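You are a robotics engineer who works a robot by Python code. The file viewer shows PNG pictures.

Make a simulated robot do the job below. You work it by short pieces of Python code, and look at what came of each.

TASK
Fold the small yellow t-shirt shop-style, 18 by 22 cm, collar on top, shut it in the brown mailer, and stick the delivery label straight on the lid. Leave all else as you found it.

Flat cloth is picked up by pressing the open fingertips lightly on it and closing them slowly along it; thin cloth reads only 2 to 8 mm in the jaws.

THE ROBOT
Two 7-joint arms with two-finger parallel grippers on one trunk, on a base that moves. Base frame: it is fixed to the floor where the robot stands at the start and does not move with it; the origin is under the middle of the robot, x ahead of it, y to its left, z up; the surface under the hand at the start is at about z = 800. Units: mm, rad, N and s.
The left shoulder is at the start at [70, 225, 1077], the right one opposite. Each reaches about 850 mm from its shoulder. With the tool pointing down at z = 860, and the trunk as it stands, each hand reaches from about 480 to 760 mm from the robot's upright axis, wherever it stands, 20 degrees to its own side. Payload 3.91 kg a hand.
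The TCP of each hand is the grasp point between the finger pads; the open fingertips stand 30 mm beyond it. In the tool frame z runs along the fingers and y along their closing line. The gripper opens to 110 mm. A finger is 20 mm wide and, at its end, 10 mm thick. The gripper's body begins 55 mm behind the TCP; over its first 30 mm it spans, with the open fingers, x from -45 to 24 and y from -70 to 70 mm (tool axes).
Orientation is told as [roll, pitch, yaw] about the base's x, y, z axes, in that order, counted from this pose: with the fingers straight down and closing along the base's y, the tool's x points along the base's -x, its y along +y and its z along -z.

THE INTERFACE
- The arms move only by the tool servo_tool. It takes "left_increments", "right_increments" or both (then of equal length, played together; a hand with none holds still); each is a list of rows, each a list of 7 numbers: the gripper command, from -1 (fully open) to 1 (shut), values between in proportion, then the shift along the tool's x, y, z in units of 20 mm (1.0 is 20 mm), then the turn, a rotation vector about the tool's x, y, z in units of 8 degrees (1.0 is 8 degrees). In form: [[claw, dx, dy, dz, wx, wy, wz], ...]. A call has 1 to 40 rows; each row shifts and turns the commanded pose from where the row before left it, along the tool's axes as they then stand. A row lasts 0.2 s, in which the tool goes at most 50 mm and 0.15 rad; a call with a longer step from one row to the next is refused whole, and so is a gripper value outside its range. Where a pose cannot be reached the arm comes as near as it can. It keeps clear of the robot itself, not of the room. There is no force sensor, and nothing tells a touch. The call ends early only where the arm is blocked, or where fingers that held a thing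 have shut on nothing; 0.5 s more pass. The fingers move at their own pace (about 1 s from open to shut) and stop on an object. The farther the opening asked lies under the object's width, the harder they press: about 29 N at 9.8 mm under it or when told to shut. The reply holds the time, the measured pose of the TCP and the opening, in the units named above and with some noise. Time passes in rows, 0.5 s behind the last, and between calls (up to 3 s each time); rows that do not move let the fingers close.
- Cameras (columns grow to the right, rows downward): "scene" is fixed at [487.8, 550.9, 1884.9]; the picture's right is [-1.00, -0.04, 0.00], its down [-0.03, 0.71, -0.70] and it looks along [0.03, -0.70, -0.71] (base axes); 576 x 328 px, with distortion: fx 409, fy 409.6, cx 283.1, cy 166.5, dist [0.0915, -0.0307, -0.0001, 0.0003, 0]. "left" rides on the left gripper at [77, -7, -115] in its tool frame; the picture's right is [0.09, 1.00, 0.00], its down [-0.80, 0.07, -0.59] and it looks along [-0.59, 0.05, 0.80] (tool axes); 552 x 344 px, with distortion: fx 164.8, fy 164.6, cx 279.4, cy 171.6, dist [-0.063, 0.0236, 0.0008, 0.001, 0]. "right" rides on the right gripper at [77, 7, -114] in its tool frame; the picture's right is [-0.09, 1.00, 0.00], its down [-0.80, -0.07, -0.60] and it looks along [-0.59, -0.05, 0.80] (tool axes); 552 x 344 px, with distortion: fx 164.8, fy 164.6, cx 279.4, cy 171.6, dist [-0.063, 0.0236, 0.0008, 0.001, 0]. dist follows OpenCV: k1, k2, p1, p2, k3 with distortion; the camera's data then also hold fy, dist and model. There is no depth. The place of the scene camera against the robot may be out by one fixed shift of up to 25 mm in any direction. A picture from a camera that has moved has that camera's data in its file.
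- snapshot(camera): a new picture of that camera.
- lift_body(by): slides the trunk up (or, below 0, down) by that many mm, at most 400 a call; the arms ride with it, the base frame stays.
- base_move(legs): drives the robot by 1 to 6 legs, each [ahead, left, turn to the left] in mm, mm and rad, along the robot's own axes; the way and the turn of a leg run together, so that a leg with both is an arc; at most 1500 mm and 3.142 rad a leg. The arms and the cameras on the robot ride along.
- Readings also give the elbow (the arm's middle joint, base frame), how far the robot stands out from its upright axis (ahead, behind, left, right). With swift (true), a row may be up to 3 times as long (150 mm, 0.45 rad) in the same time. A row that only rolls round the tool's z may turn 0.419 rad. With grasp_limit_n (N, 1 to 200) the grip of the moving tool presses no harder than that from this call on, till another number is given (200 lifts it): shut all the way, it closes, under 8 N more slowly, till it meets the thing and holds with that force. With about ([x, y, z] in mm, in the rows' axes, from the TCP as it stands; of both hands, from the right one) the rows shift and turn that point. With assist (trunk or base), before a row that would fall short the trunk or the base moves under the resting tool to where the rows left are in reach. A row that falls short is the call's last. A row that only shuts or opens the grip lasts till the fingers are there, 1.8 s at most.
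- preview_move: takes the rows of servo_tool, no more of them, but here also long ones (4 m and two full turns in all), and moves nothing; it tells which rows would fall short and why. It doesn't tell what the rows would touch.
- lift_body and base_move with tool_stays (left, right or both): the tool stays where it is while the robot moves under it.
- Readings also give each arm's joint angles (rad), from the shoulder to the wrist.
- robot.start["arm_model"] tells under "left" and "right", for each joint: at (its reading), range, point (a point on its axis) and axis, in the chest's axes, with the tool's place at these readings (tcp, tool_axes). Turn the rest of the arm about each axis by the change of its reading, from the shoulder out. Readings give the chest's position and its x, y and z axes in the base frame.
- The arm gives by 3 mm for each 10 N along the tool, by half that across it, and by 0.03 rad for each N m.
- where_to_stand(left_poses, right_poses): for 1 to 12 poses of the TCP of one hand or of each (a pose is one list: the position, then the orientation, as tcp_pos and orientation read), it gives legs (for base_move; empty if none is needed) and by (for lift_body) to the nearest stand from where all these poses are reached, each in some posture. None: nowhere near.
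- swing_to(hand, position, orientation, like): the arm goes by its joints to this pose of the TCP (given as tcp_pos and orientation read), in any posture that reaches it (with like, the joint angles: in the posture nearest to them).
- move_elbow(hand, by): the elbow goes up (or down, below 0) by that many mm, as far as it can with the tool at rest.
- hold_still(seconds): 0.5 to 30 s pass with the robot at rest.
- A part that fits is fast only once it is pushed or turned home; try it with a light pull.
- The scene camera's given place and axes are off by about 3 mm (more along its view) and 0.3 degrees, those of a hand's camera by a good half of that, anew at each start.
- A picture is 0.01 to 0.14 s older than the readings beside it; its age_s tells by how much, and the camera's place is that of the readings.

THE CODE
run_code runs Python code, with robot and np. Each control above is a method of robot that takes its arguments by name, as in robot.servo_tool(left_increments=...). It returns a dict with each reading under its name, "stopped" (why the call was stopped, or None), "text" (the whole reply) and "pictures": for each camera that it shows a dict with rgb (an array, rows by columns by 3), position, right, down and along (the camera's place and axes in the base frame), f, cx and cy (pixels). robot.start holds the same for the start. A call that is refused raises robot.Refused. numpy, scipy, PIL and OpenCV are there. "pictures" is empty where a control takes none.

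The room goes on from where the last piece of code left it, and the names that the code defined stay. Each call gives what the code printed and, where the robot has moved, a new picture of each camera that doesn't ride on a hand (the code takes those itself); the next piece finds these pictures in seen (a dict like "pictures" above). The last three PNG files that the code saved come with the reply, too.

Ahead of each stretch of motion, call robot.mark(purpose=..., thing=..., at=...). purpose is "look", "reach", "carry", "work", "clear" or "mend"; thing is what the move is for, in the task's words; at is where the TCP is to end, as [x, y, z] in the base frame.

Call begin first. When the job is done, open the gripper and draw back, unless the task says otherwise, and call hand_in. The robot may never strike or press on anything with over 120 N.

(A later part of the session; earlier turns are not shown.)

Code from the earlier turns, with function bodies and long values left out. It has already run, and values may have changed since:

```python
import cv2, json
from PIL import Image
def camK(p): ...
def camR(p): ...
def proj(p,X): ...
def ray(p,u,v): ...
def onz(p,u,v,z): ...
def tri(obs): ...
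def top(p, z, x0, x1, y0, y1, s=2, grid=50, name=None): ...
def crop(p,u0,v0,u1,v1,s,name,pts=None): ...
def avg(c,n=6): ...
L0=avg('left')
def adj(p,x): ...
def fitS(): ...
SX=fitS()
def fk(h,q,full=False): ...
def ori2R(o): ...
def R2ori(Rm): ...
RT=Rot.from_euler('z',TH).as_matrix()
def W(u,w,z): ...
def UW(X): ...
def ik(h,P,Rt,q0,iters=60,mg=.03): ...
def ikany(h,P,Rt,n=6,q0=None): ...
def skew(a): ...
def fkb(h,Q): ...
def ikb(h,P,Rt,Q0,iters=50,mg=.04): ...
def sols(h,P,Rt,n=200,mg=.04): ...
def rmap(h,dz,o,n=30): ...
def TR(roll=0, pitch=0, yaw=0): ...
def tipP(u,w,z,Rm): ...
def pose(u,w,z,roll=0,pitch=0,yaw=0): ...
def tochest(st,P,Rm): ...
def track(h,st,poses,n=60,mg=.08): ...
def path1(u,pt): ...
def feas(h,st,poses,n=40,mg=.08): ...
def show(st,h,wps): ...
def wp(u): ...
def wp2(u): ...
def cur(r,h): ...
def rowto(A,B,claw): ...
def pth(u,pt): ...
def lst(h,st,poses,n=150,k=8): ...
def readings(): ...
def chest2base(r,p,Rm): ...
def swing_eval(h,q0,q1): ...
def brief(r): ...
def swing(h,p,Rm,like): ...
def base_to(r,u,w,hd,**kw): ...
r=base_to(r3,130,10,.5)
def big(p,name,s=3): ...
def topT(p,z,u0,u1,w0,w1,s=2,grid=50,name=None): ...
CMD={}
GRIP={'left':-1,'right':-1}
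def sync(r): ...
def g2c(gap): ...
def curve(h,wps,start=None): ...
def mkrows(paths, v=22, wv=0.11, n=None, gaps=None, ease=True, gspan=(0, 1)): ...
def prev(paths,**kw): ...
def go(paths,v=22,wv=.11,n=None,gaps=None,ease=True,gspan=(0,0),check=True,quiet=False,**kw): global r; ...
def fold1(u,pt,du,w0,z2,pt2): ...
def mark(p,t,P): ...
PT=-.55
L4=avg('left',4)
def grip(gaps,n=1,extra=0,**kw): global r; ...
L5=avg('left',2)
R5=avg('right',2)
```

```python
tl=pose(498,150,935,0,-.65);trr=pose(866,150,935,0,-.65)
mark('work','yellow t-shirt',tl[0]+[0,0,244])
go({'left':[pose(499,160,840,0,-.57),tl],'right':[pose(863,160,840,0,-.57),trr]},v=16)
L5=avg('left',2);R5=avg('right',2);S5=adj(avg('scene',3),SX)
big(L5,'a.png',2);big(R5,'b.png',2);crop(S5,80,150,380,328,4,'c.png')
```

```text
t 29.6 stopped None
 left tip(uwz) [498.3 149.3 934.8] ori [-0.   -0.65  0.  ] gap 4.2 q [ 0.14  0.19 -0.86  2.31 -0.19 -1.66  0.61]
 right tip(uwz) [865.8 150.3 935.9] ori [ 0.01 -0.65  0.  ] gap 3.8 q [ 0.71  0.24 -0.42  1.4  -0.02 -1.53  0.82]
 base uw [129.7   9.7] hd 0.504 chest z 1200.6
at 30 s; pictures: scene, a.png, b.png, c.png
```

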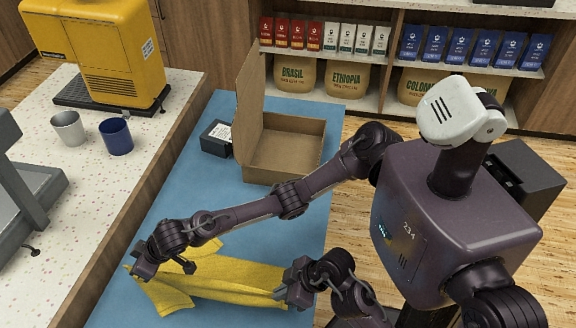

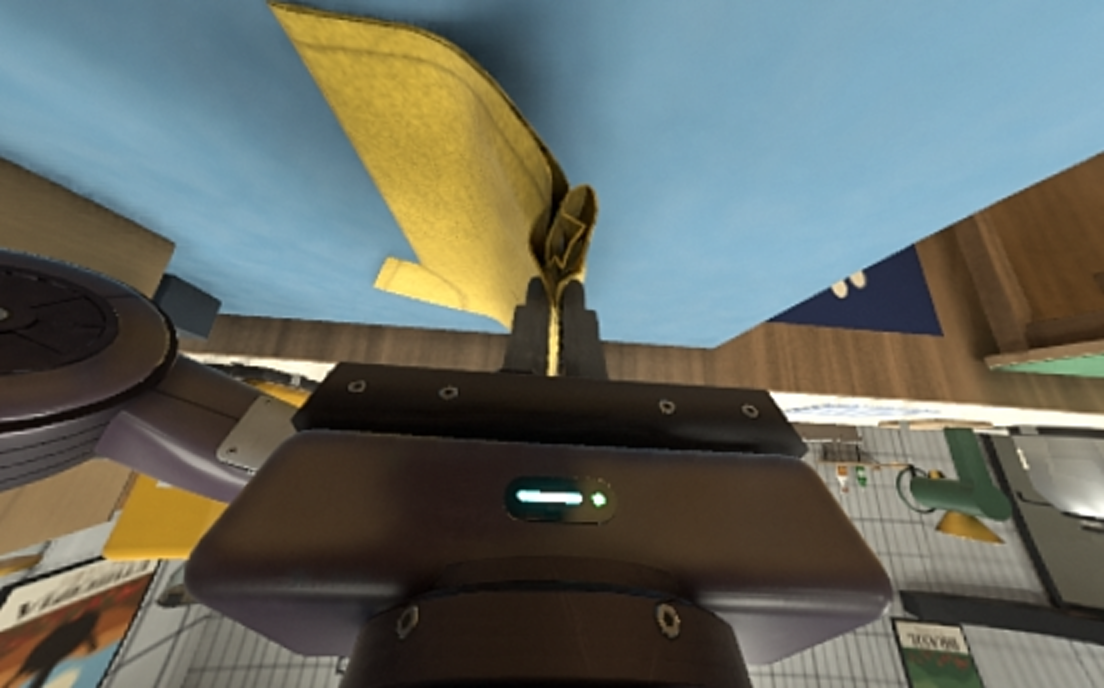

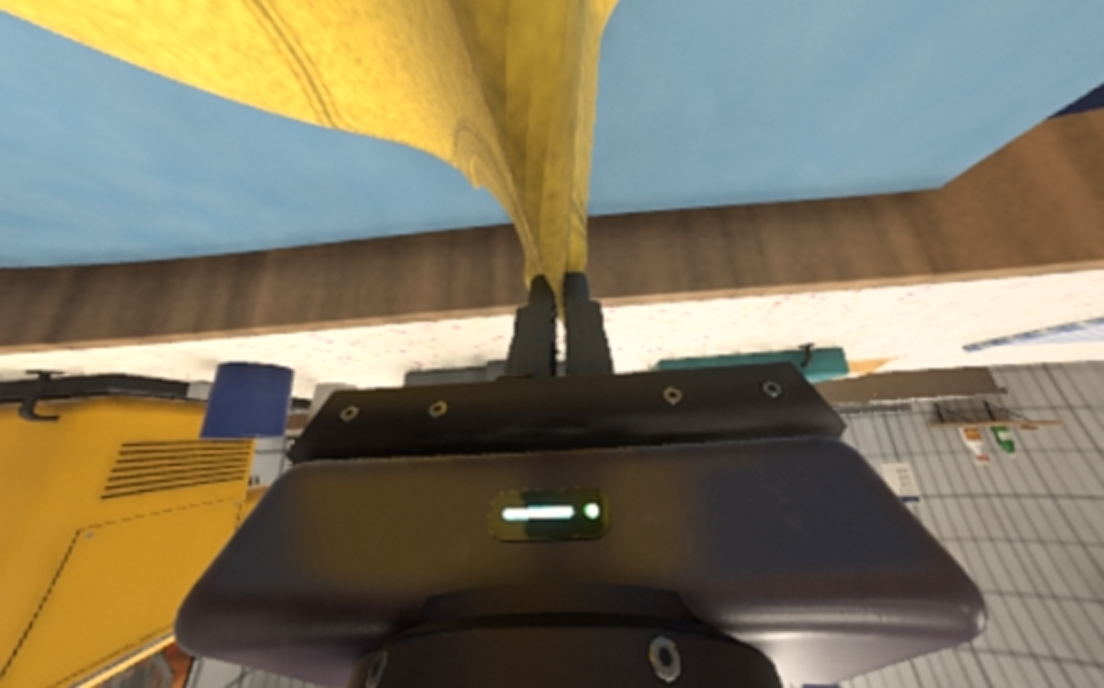

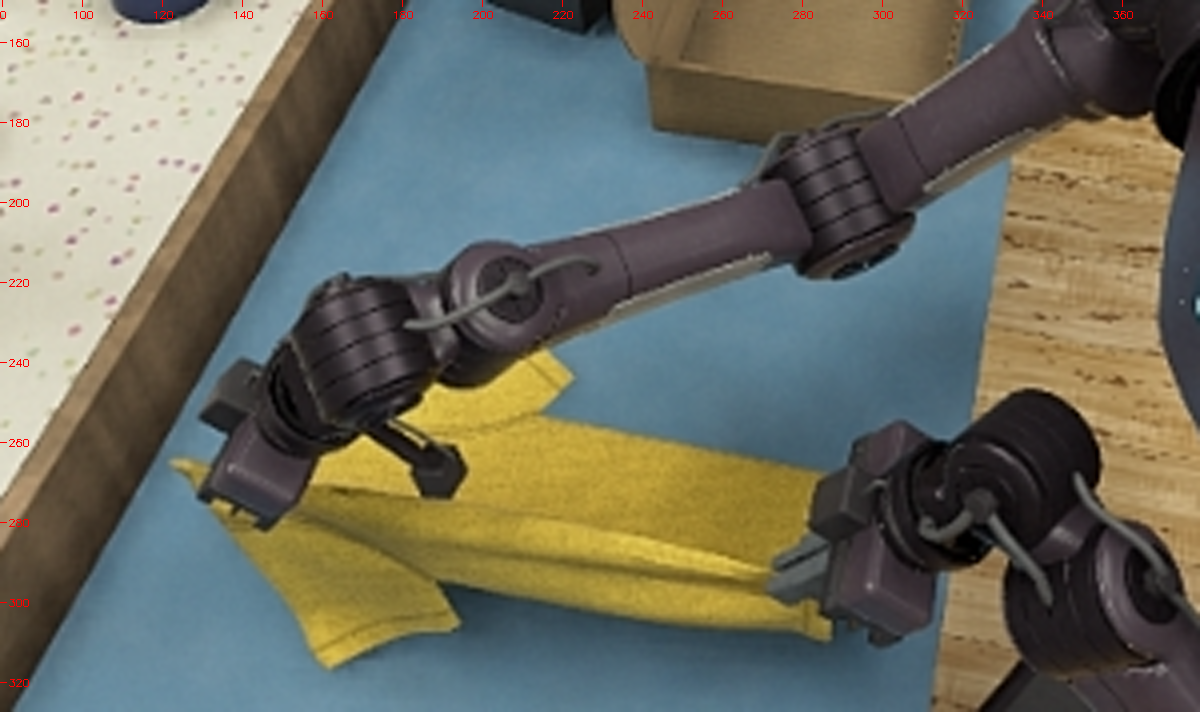

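```python
L5=avg('left',6)
crop(L5,240,60,320,170,10,'a.png')
crop(S5,110,250,310,328,8,'b.png')
```

```text
at 30 s; pictures: a.png, b.png
```

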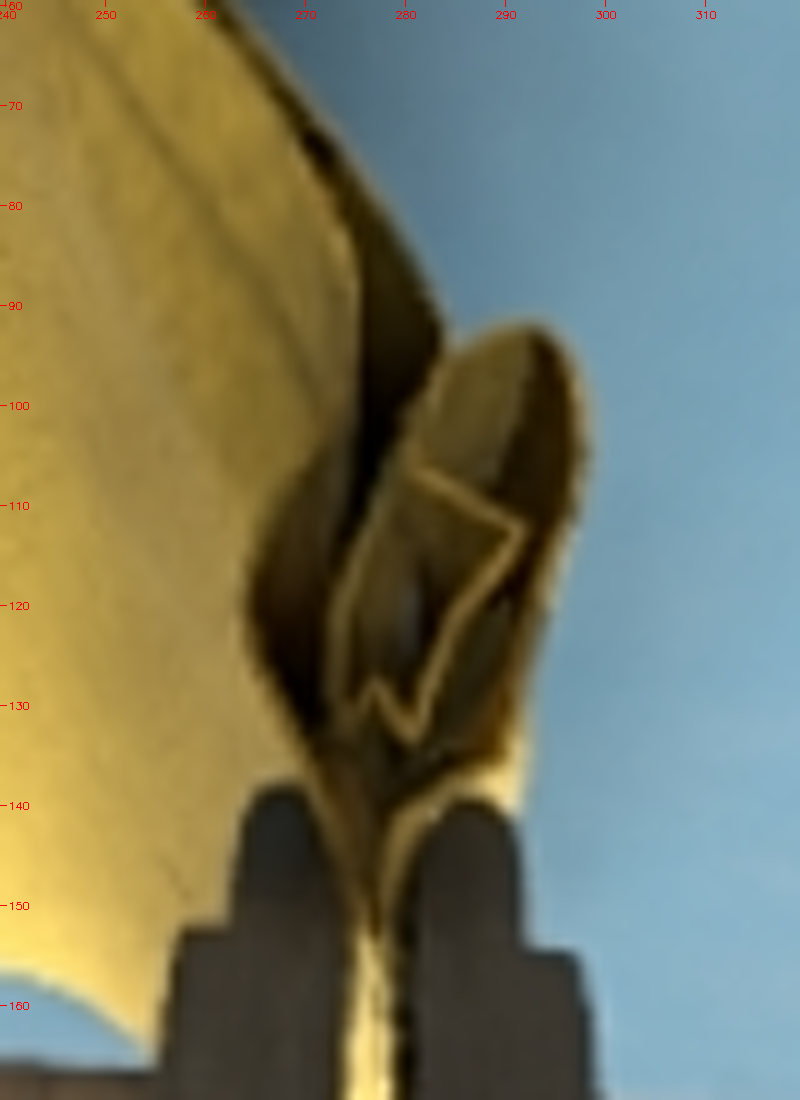

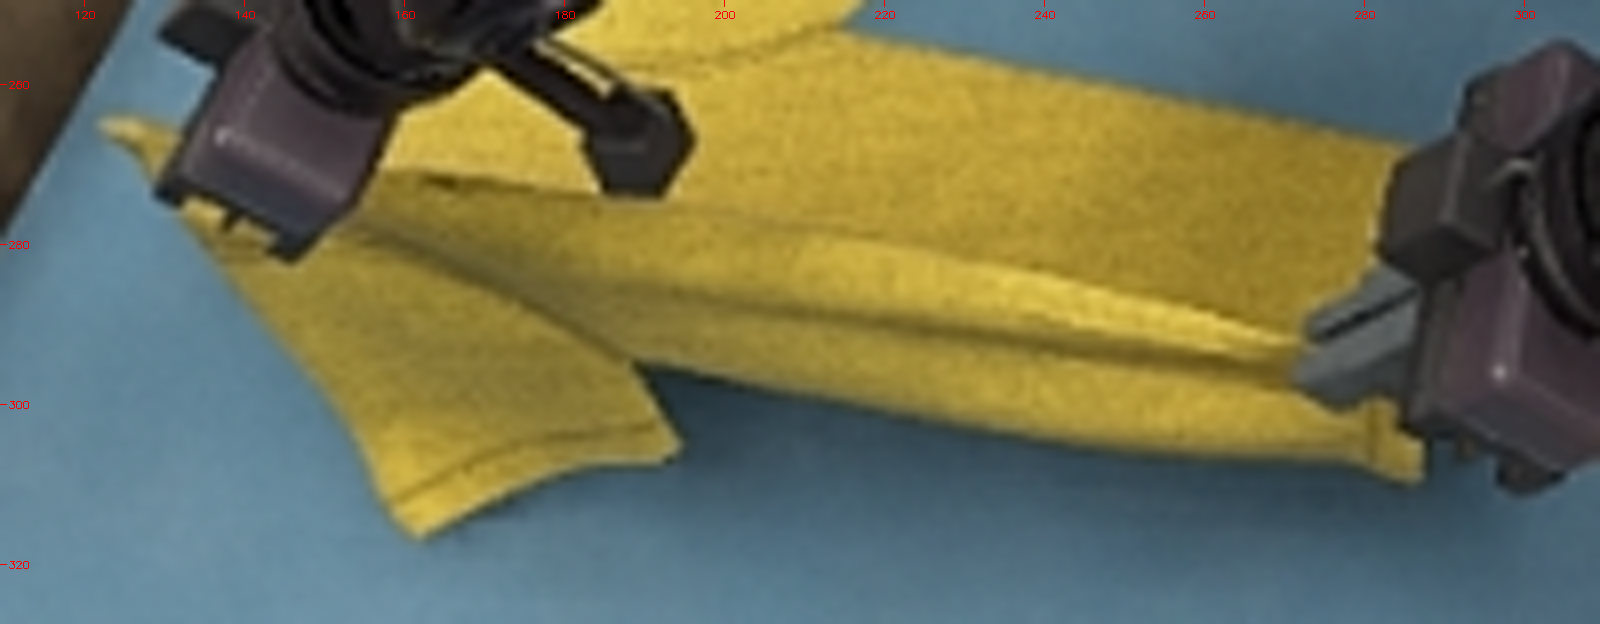

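```python
def lift(by,**kw):
    global r
    z0=r['chest position'][2]
    r=robot.lift_body(by=float(by),**kw); dz=r['chest position'][2]-z0
    for h in CMD:
        if kw.get('tool_stays') not in (h,'both'): CMD[h]=(CMD[h][0]+[0,0,dz],CMD[h][1])
    brief(r); return r
lift(240)
def look(n=2):
    global Lp,Rp,Sp
    Lp=avg('left',n);Rp=avg('right',n);Sp=adj(avg('scene',n),SX)
look();big(Lp,'a.png',2);big(Rp,'b.png',2);crop(Sp,60,130,380,328,4,'c.png')
```

```text
t 33.2 stopped None
 left tip(uwz) [ 498.5  149.8 1173.9] ori [-0.   -0.65  0.  ] gap 4.2 q [ 0.14  0.2  -0.86  2.31 -0.2  -1.65  0.61]
 right tip(uwz) [ 866.4  149.8 1175.2] ori [ 0.   -0.64 -0.  ] gap 3.8 q [ 0.71  0.25 -0.4   1.4  -0.11 -1.52  0.9 ]
 base uw [129.7   9.7] hd 0.504 chest z 1441.1
at 34 s; pictures: scene, a.png, b.png, c.png
```

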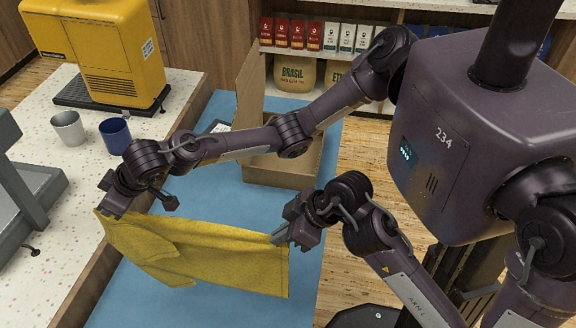

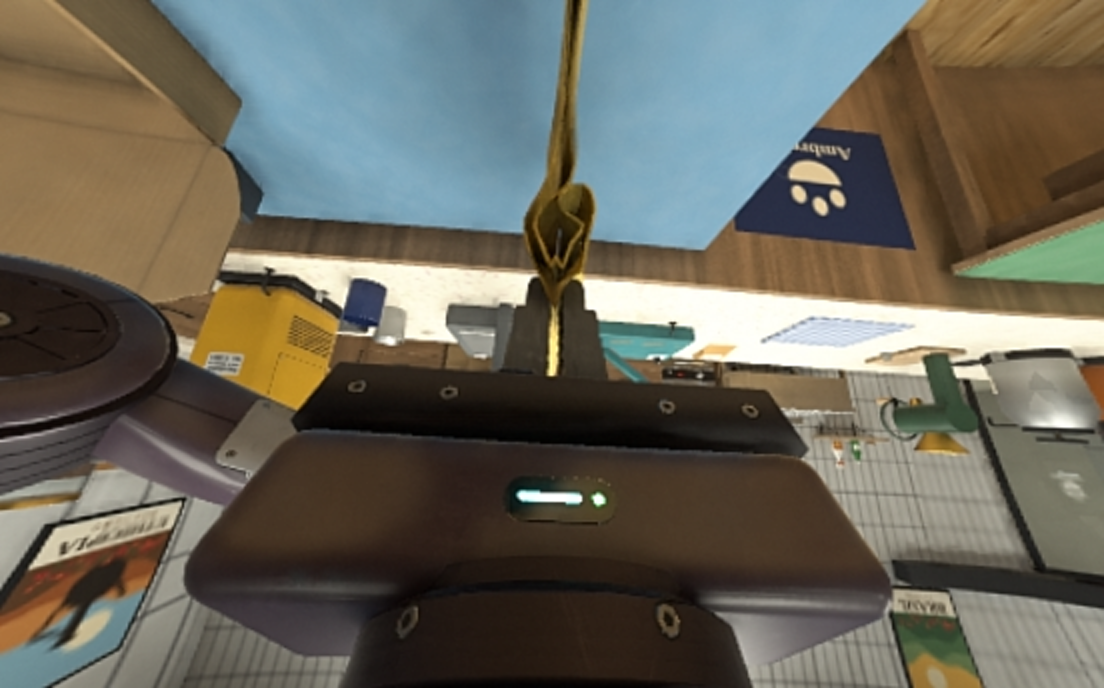

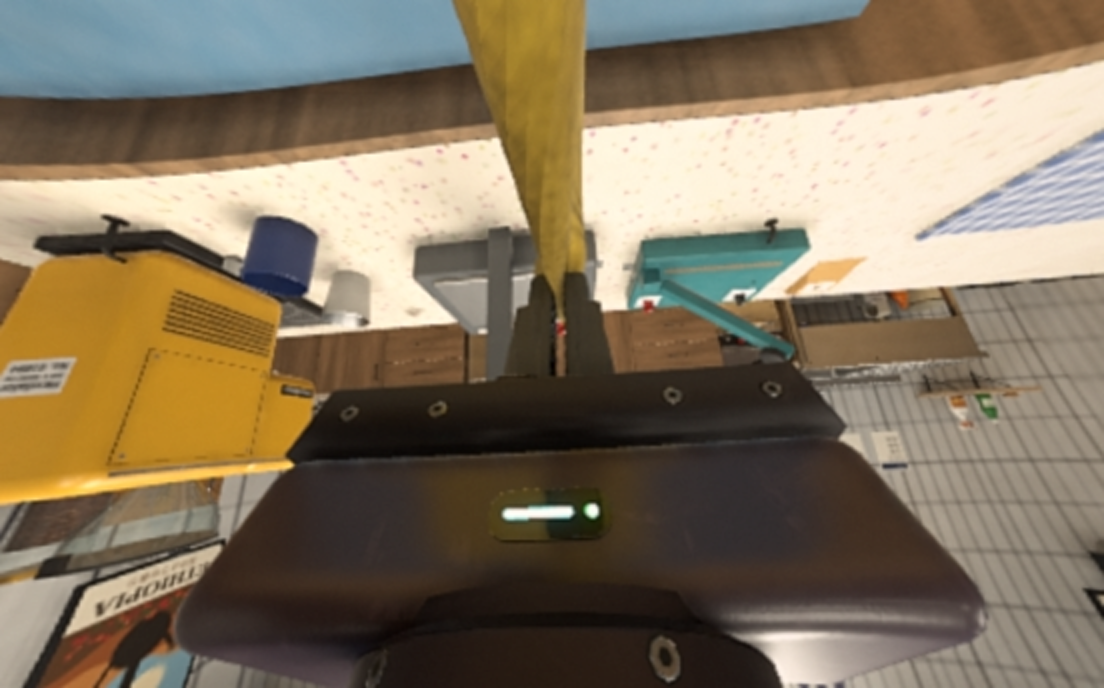

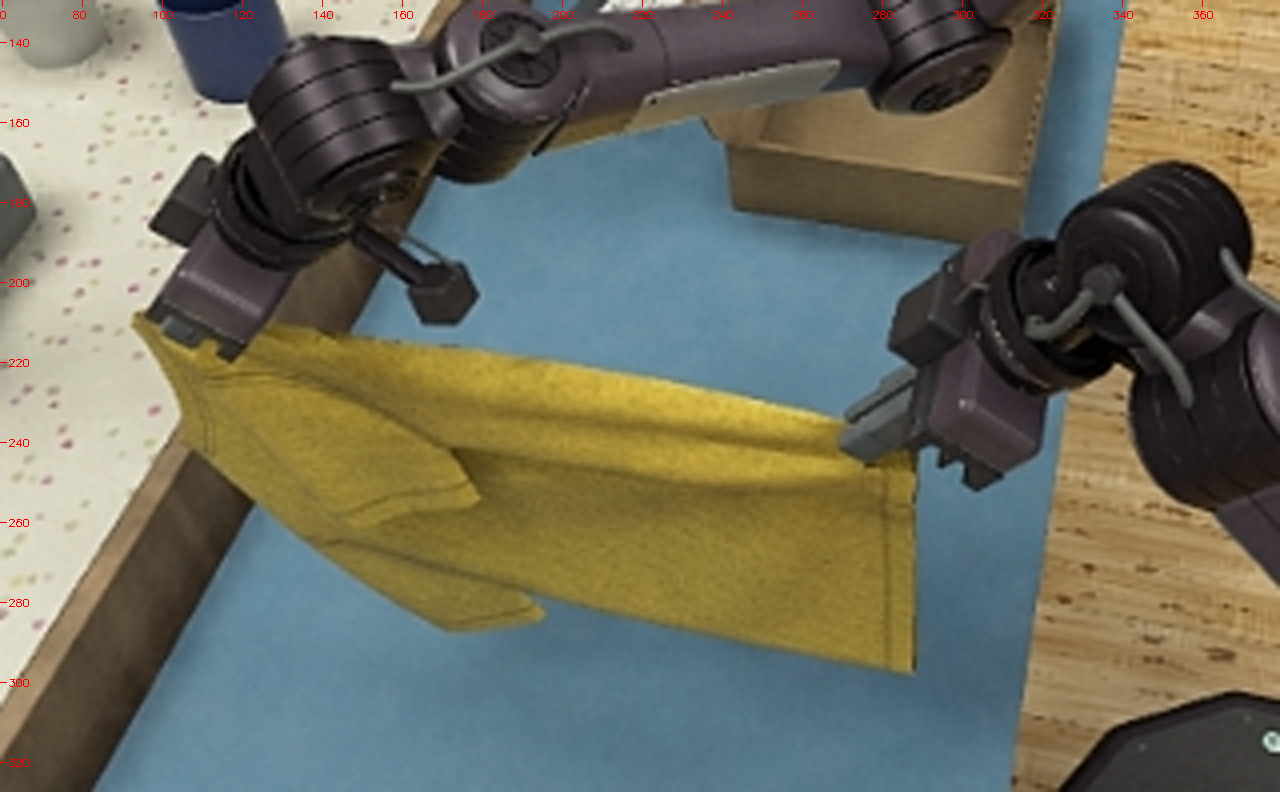

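```python
def planeview(p,o,ex,ey,x0,x1,y0,y1,s=2,grid=50,name=None):
    # table-frame plane; picture right = ex, up = ey
    xs=np.arange(x0,x1,1/s);ys=np.arange(y1,y0,-1/s);X,Y=np.meshgrid(xs,ys)
    Pn=(np.array(o,float)+X.reshape(-1,1)*np.array(ex)+Y.reshape(-1,1)*np.array(ey))@RT.T
    uv=proj(p,Pn).reshape(X.shape+(2,)).astype(np.float32)
    im=cv2.remap(np.ascontiguousarray(p['rgb']),uv[...,0],uv[...,1],cv2.INTER_CUBIC);ov=im.copy()
    gx=np.arange(np.ceil(x0/grid)*grid,x1,grid);gy=np.arange(np.ceil(y0/grid)*grid,y1,grid)
    for x in gx: cv2.line(ov,(int((x-x0)*s),0),(int((x-x0)*s),im.shape[0]),(255,255,255),1)
    for y in gy: cv2.line(ov,(0,int((y1-y)*s)),(im.shape[1],int((y1-y)*s)),(255,255,255),1)
    im=cv2.addWeighted(ov,.3,im,.7,0)
    for x in gx: cv2.putText(im,str(int(x)),(int((x-x0)*s)+2,12),0,.45,(255,0,0),1)
    for y in gy: cv2.putText(im,str(int(y)),(2,int((y1-y)*s)-2),0,.45,(255,0,0),1)
    if name: Image.fromarray(im).save(name)
    return im
Sp=adj(avg('scene',6),SX)
planeview(Sp,[0,150,0],[1,0,0],[0,0,1],430,950,780,1250,2.2,name='a.png');
```

```text
at 34 s; pictures: a.png
```

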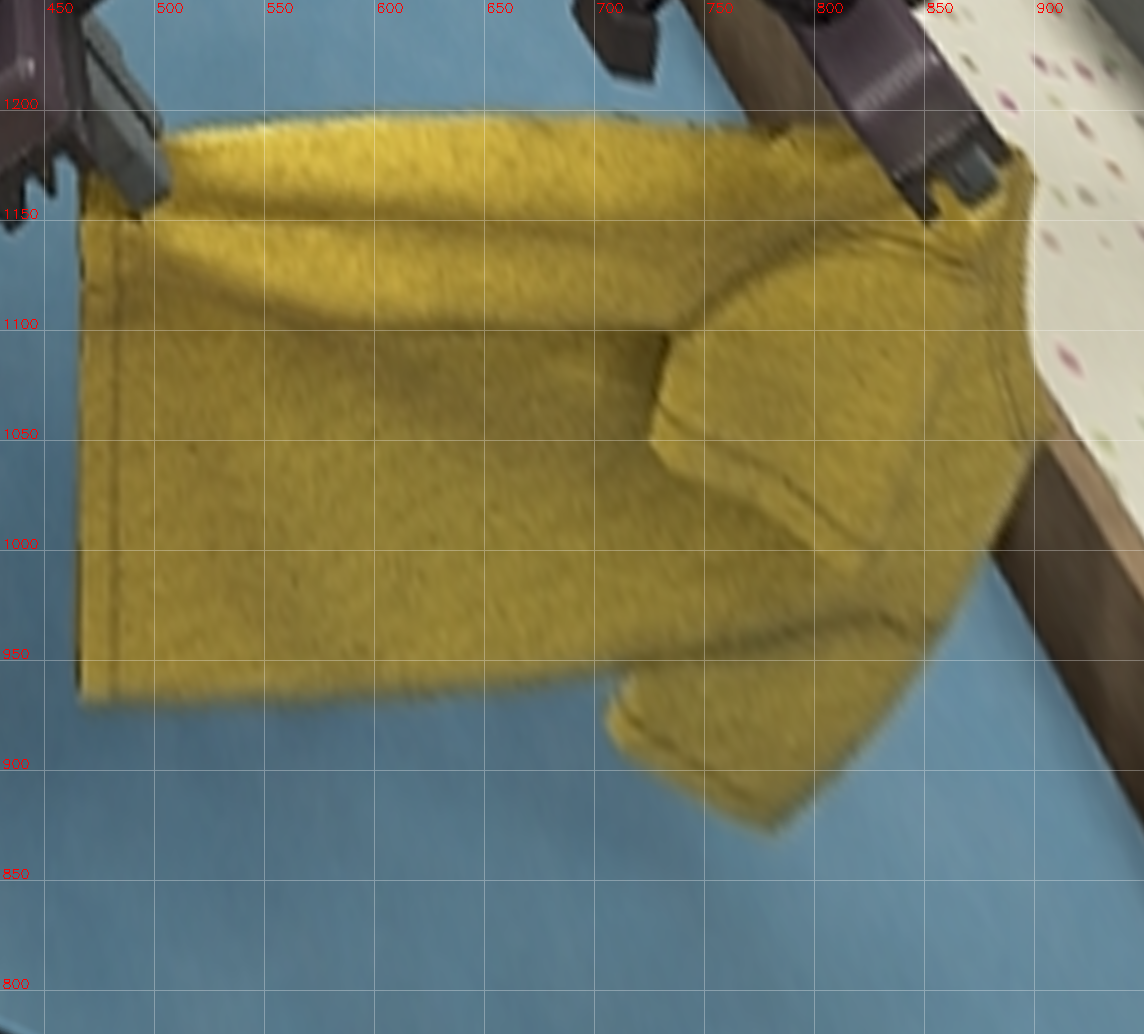

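```python
UL,UR=498,866
def both(wps,pt=-.65): return {'left':[pose(UL,w,z,ro,pt) for w,z,ro in wps],'right':[pose(UR,w,z,ro,pt) for w,z,ro in wps]}
ph1=both([(148,1143,0),(122,1126,0),(45,1054,0),(-36,974,0)])
prev(ph1)
mark('work','yellow t-shirt',ph1['left'][-1][0])
go(ph1,v=14)
look(4);big(Lp,'a.png',2);crop(Sp,90,170,380,328,5,'b.png');topT(Sp,804,430,960,-120,230,2,name='c.png');
```

```text
every row is in reach
t 39.1 stopped None
 left tip(uwz) [498.9 -36.9 973.3] ori [ 0.   -0.65  0.  ] gap 4.2 q [ 0.63 -0.02 -1.81  1.6   0.09 -1.32  1.31]
 right tip(uwz) [866.1 -35.3 974.1] ori [-0.   -0.65  0.01] gap 3.8 q [ 0.21  0.46 -0.17  1.4  -0.13 -1.01  0.85]
 base uw [129.7   9.7] hd 0.504 chest z 1441.1
at 40 s; pictures: scene, a.png, b.png, c.png
```

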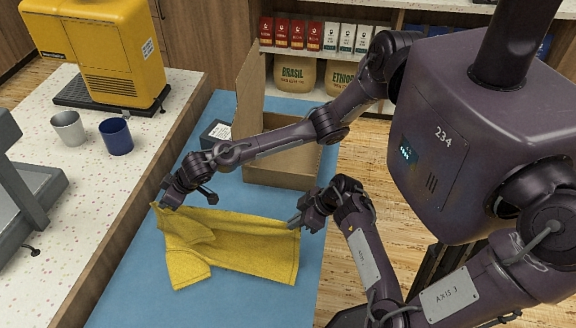

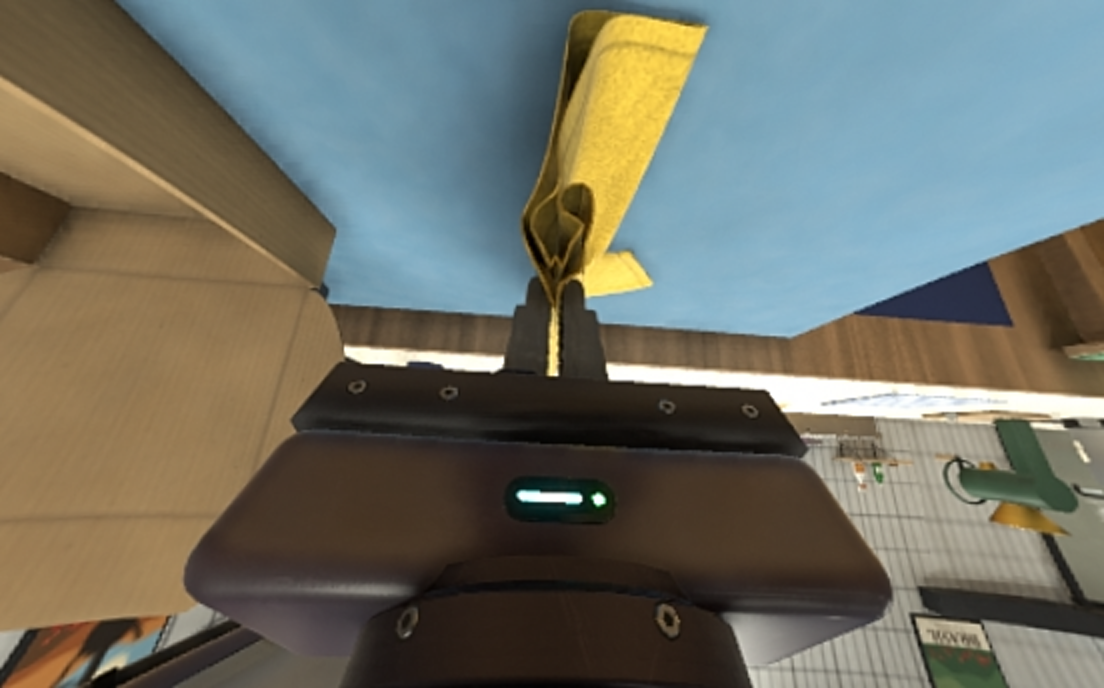

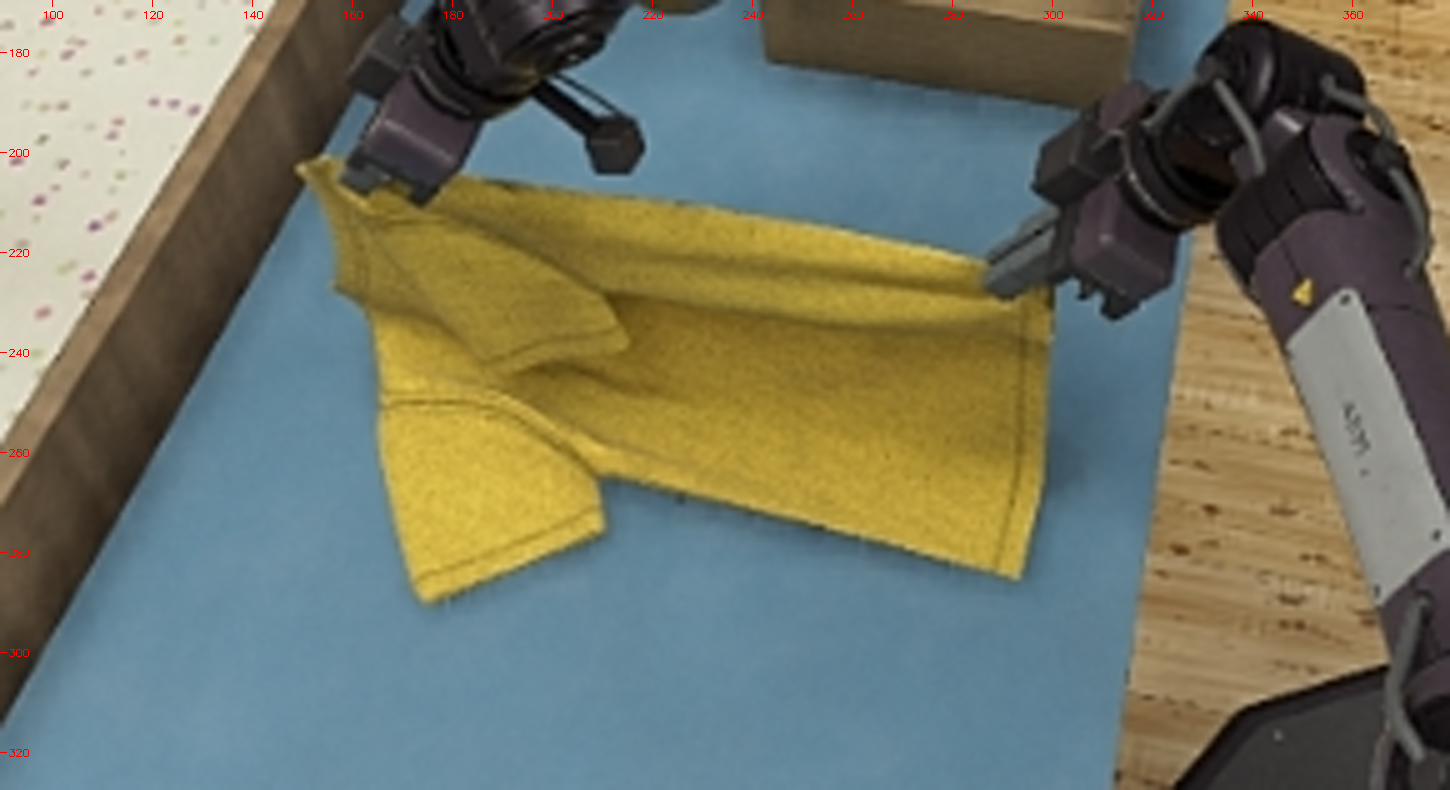

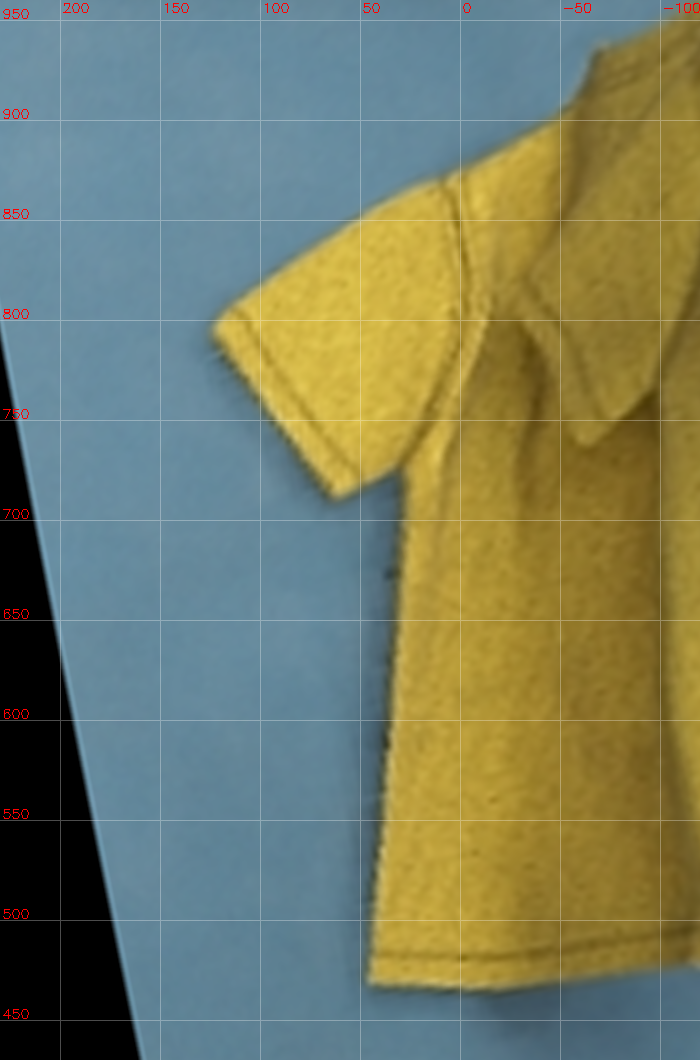

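```python
wfL,wfR=-21,-39
def ph2(pts,dz=0): return {'left':[pose(UL,wfL+x,800+h+dz,ro,-.65) for x,h,ro in pts],'right':[pose(UR,wfR+max(x,8),800+h+dz,ro,-.65) for x,h,ro in pts]}
A_=[(2,150,0)];B_=[(45,104,-.12),(92,58,-.3),(133,34,-.45),(160,22,-.5)]
for dz in [200,220]:
    a=ph2(A_);b=ph2(A_,dz/2);c=ph2(A_+B_,dz)
    prev({h:a[h]+b[h]+c[h] for h in a})
```

```text
every row is in reach
every row is in reach
at 40 s; pictures: scene
```

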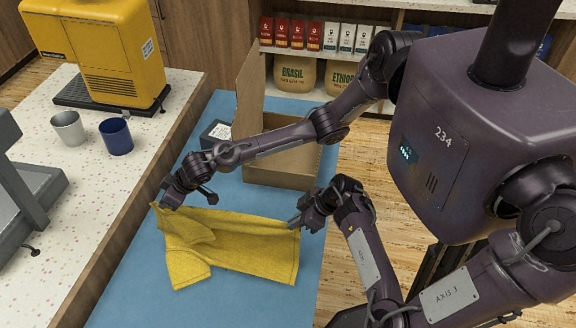

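```python
mark('work','yellow t-shirt',ph2(B_)['left'][-1][0])
go(ph2(A_),v=14,quiet=True)
lift(-200,tool_stays='both')
sync(r)
go(ph2(B_),v=14)
look(4);big(Lp,'a.png',2);big(Rp,'b.png',2);topT(Sp,810,430,960,-120,230,2,name='c.png');
```

```text
t 44.3 stopped None
 left tip(uwz) [498.3 -19.8 949.7] ori [-0.   -0.65  0.  ] gap 4.2 q [ 0.55 -0.04 -1.44  1.98 -0.06 -1.72  1.08]
 right tip(uwz) [866.2 -30.2 951.6] ori [-0.   -0.65  0.01] gap 3.8 q [ 0.33  0.32  0.12  1.72 -0.38 -1.47  0.75]
 base uw [129.7   9.7] hd 0.504 chest z 1241.7
t 48.9 stopped None
 left tip(uwz) [498.3 139.5 822.2] ori [-0.6  -0.56  0.35] gap 4.2 q [-0.06  0.39 -0.62  2.   -0.67 -0.76  1.17]
 right tip(uwz) [866.9 121.4 820.7] ori [-0.6  -0.56  0.35] gap 3.4 q [ 0.87  0.22 -0.98  0.84 -0.03 -1.43  1.  ]
 base uw [129.7   9.7] hd 0.504 chest z 1240.8
at 50 s; pictures: scene, a.png, b.png, c.png
```

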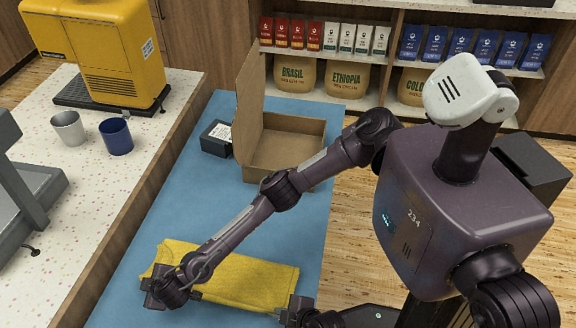

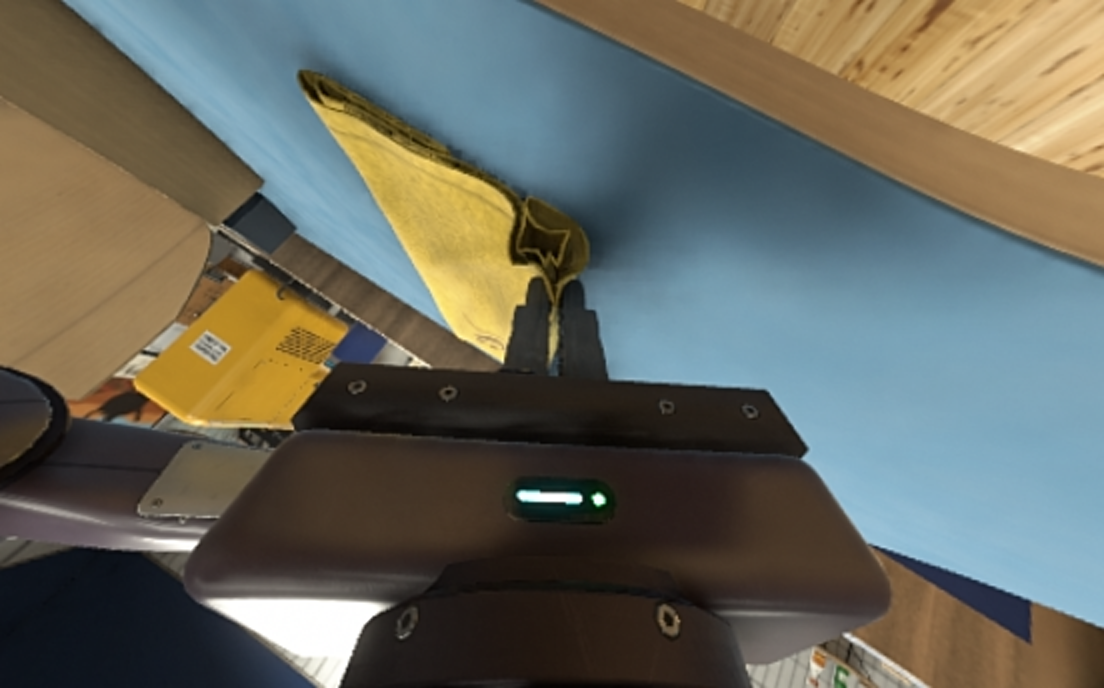

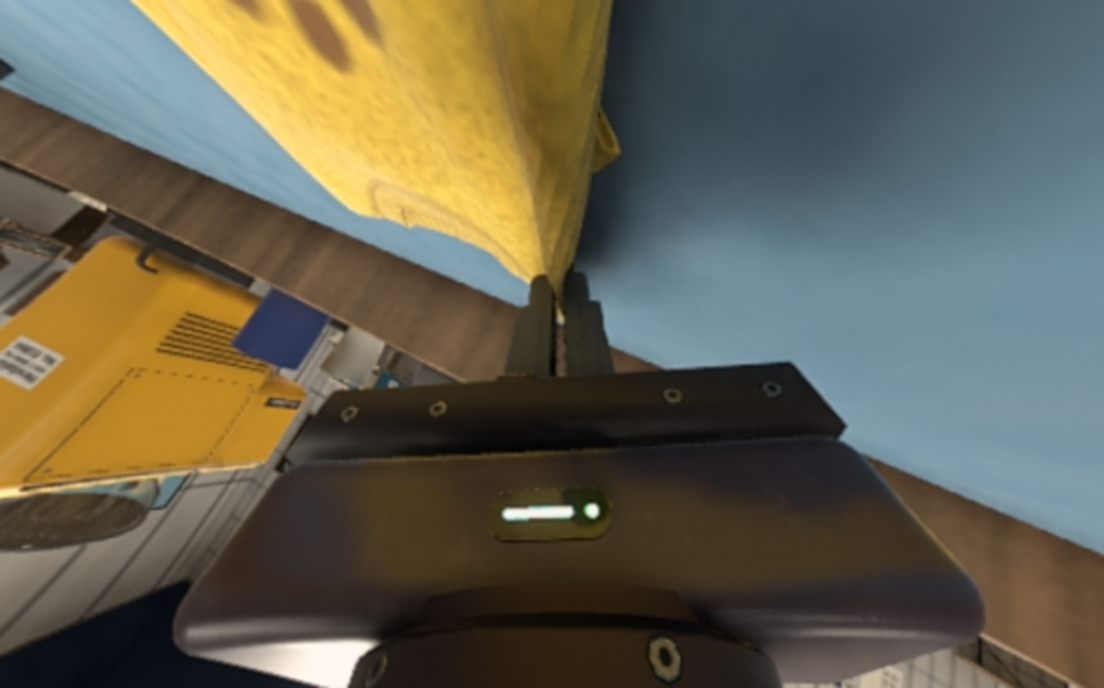

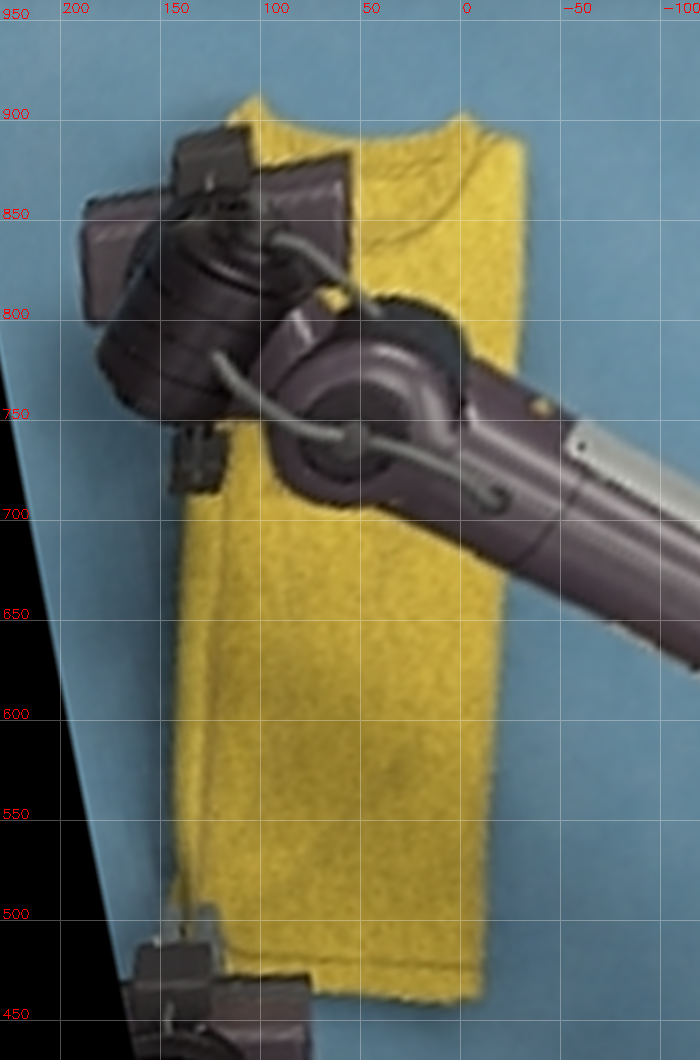

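```python
look(6)
crop(Lp,140,20,320,170,8,'a.png')
planeview(Lp,[464,0,0],[0,-1,0],[0,0,1],-190,30,785,860,7,10,name='b.png');
crop(Rp,230,20,330,170,7,'c.png')
```

```text
at 50 s; pictures: a.png, b.png, c.png
```

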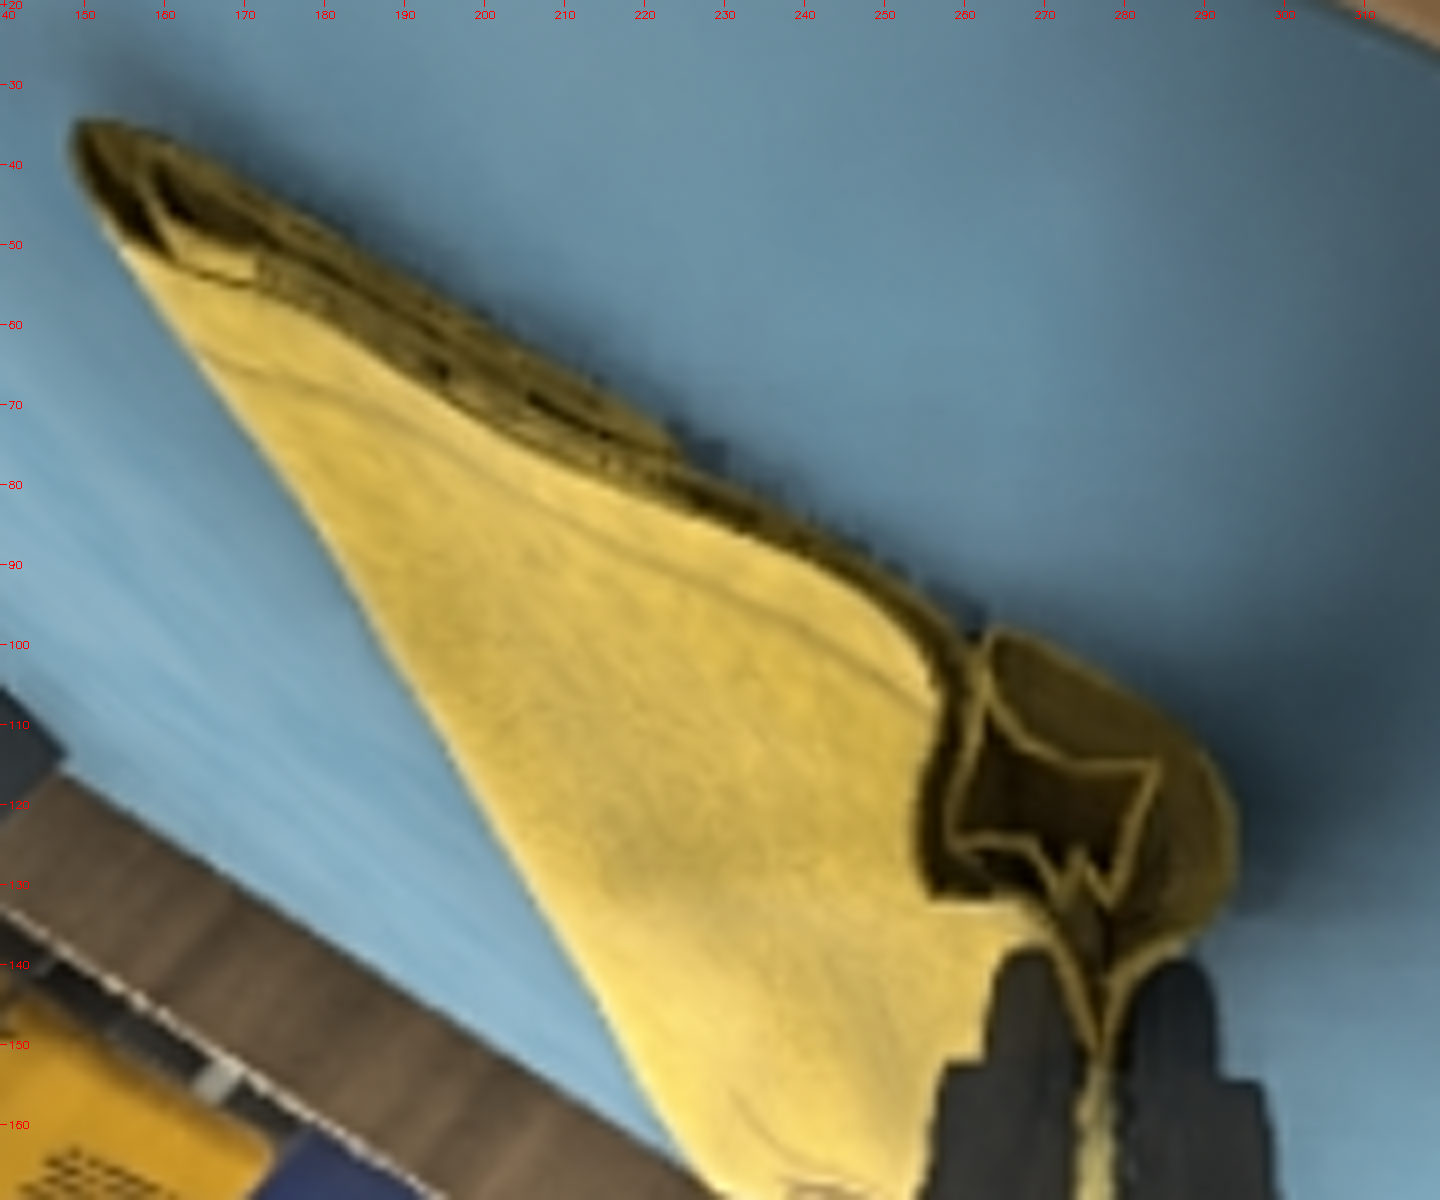

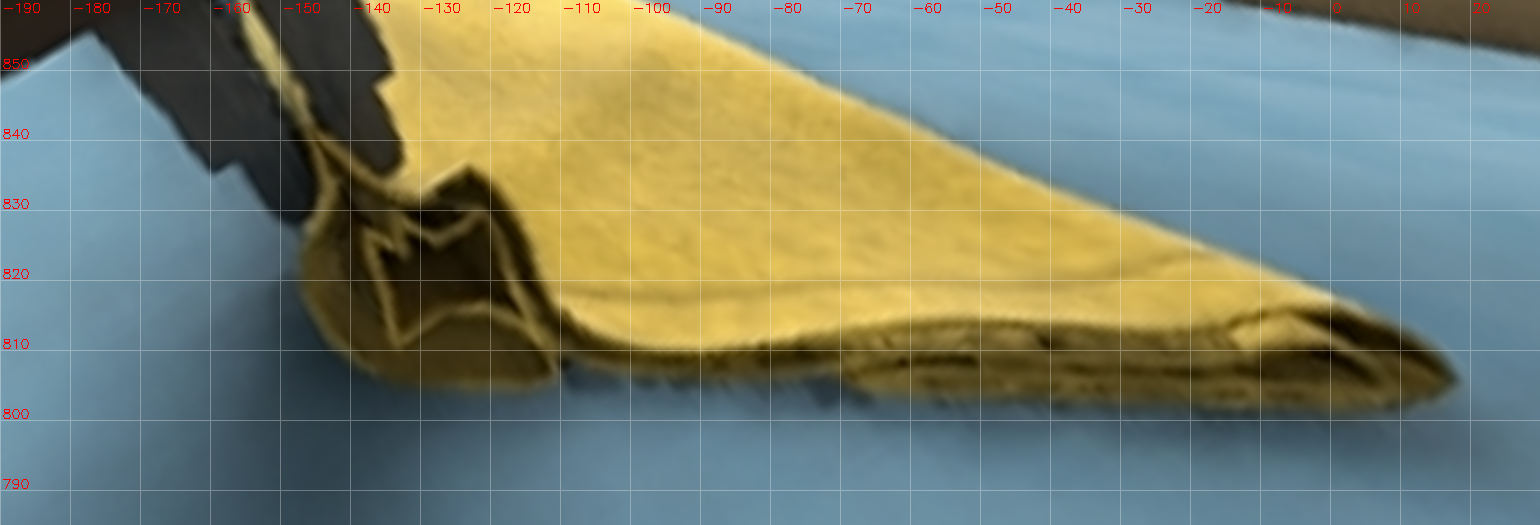

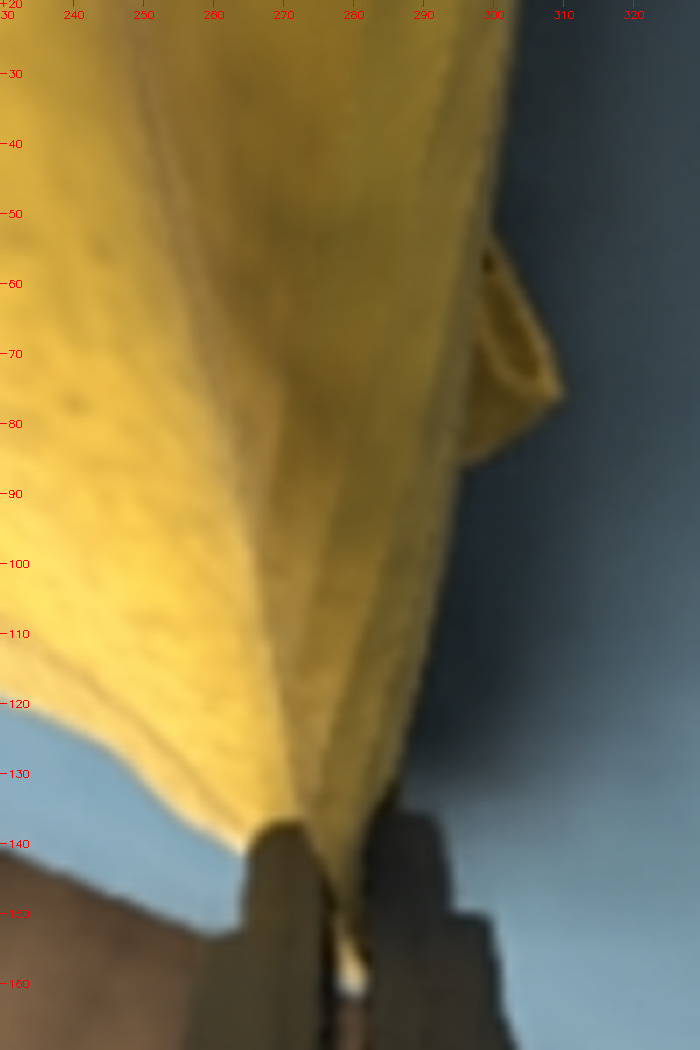

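```python
tl=pose(UL,155,819,-.6,-.65);trr=pose(UR,133,818,-.6,-.65)
mark('work','yellow t-shirt',tl[0])
go({'left':[tl],'right':[trr]},n=5)
look(4)
planeview(Lp,[463,0,0],[0,-1,0],[0,0,1],-190,30,785,860,7,10,name='b.png');topT(Sp,810,430,960,-120,230,2,name='c.png');big(Rp,'a.png',2)
```

```text
t 51.9 stopped None
 left tip(uwz) [498.7 155.9 818.4] ori [-0.71 -0.52  0.41] gap 4.2 q [-0.06  0.4  -0.53  1.96 -0.79 -0.61  1.25]
 right tip(uwz) [866.8 133.8 817. ] ori [-0.71 -0.52  0.4 ] gap 3.4 q [ 0.95  0.1  -1.06  0.62 -0.03 -1.42  0.98]
 base uw [129.7   9.7] hd 0.504 chest z 1240.8
at 52 s; pictures: scene, b.png, c.png, a.png
```

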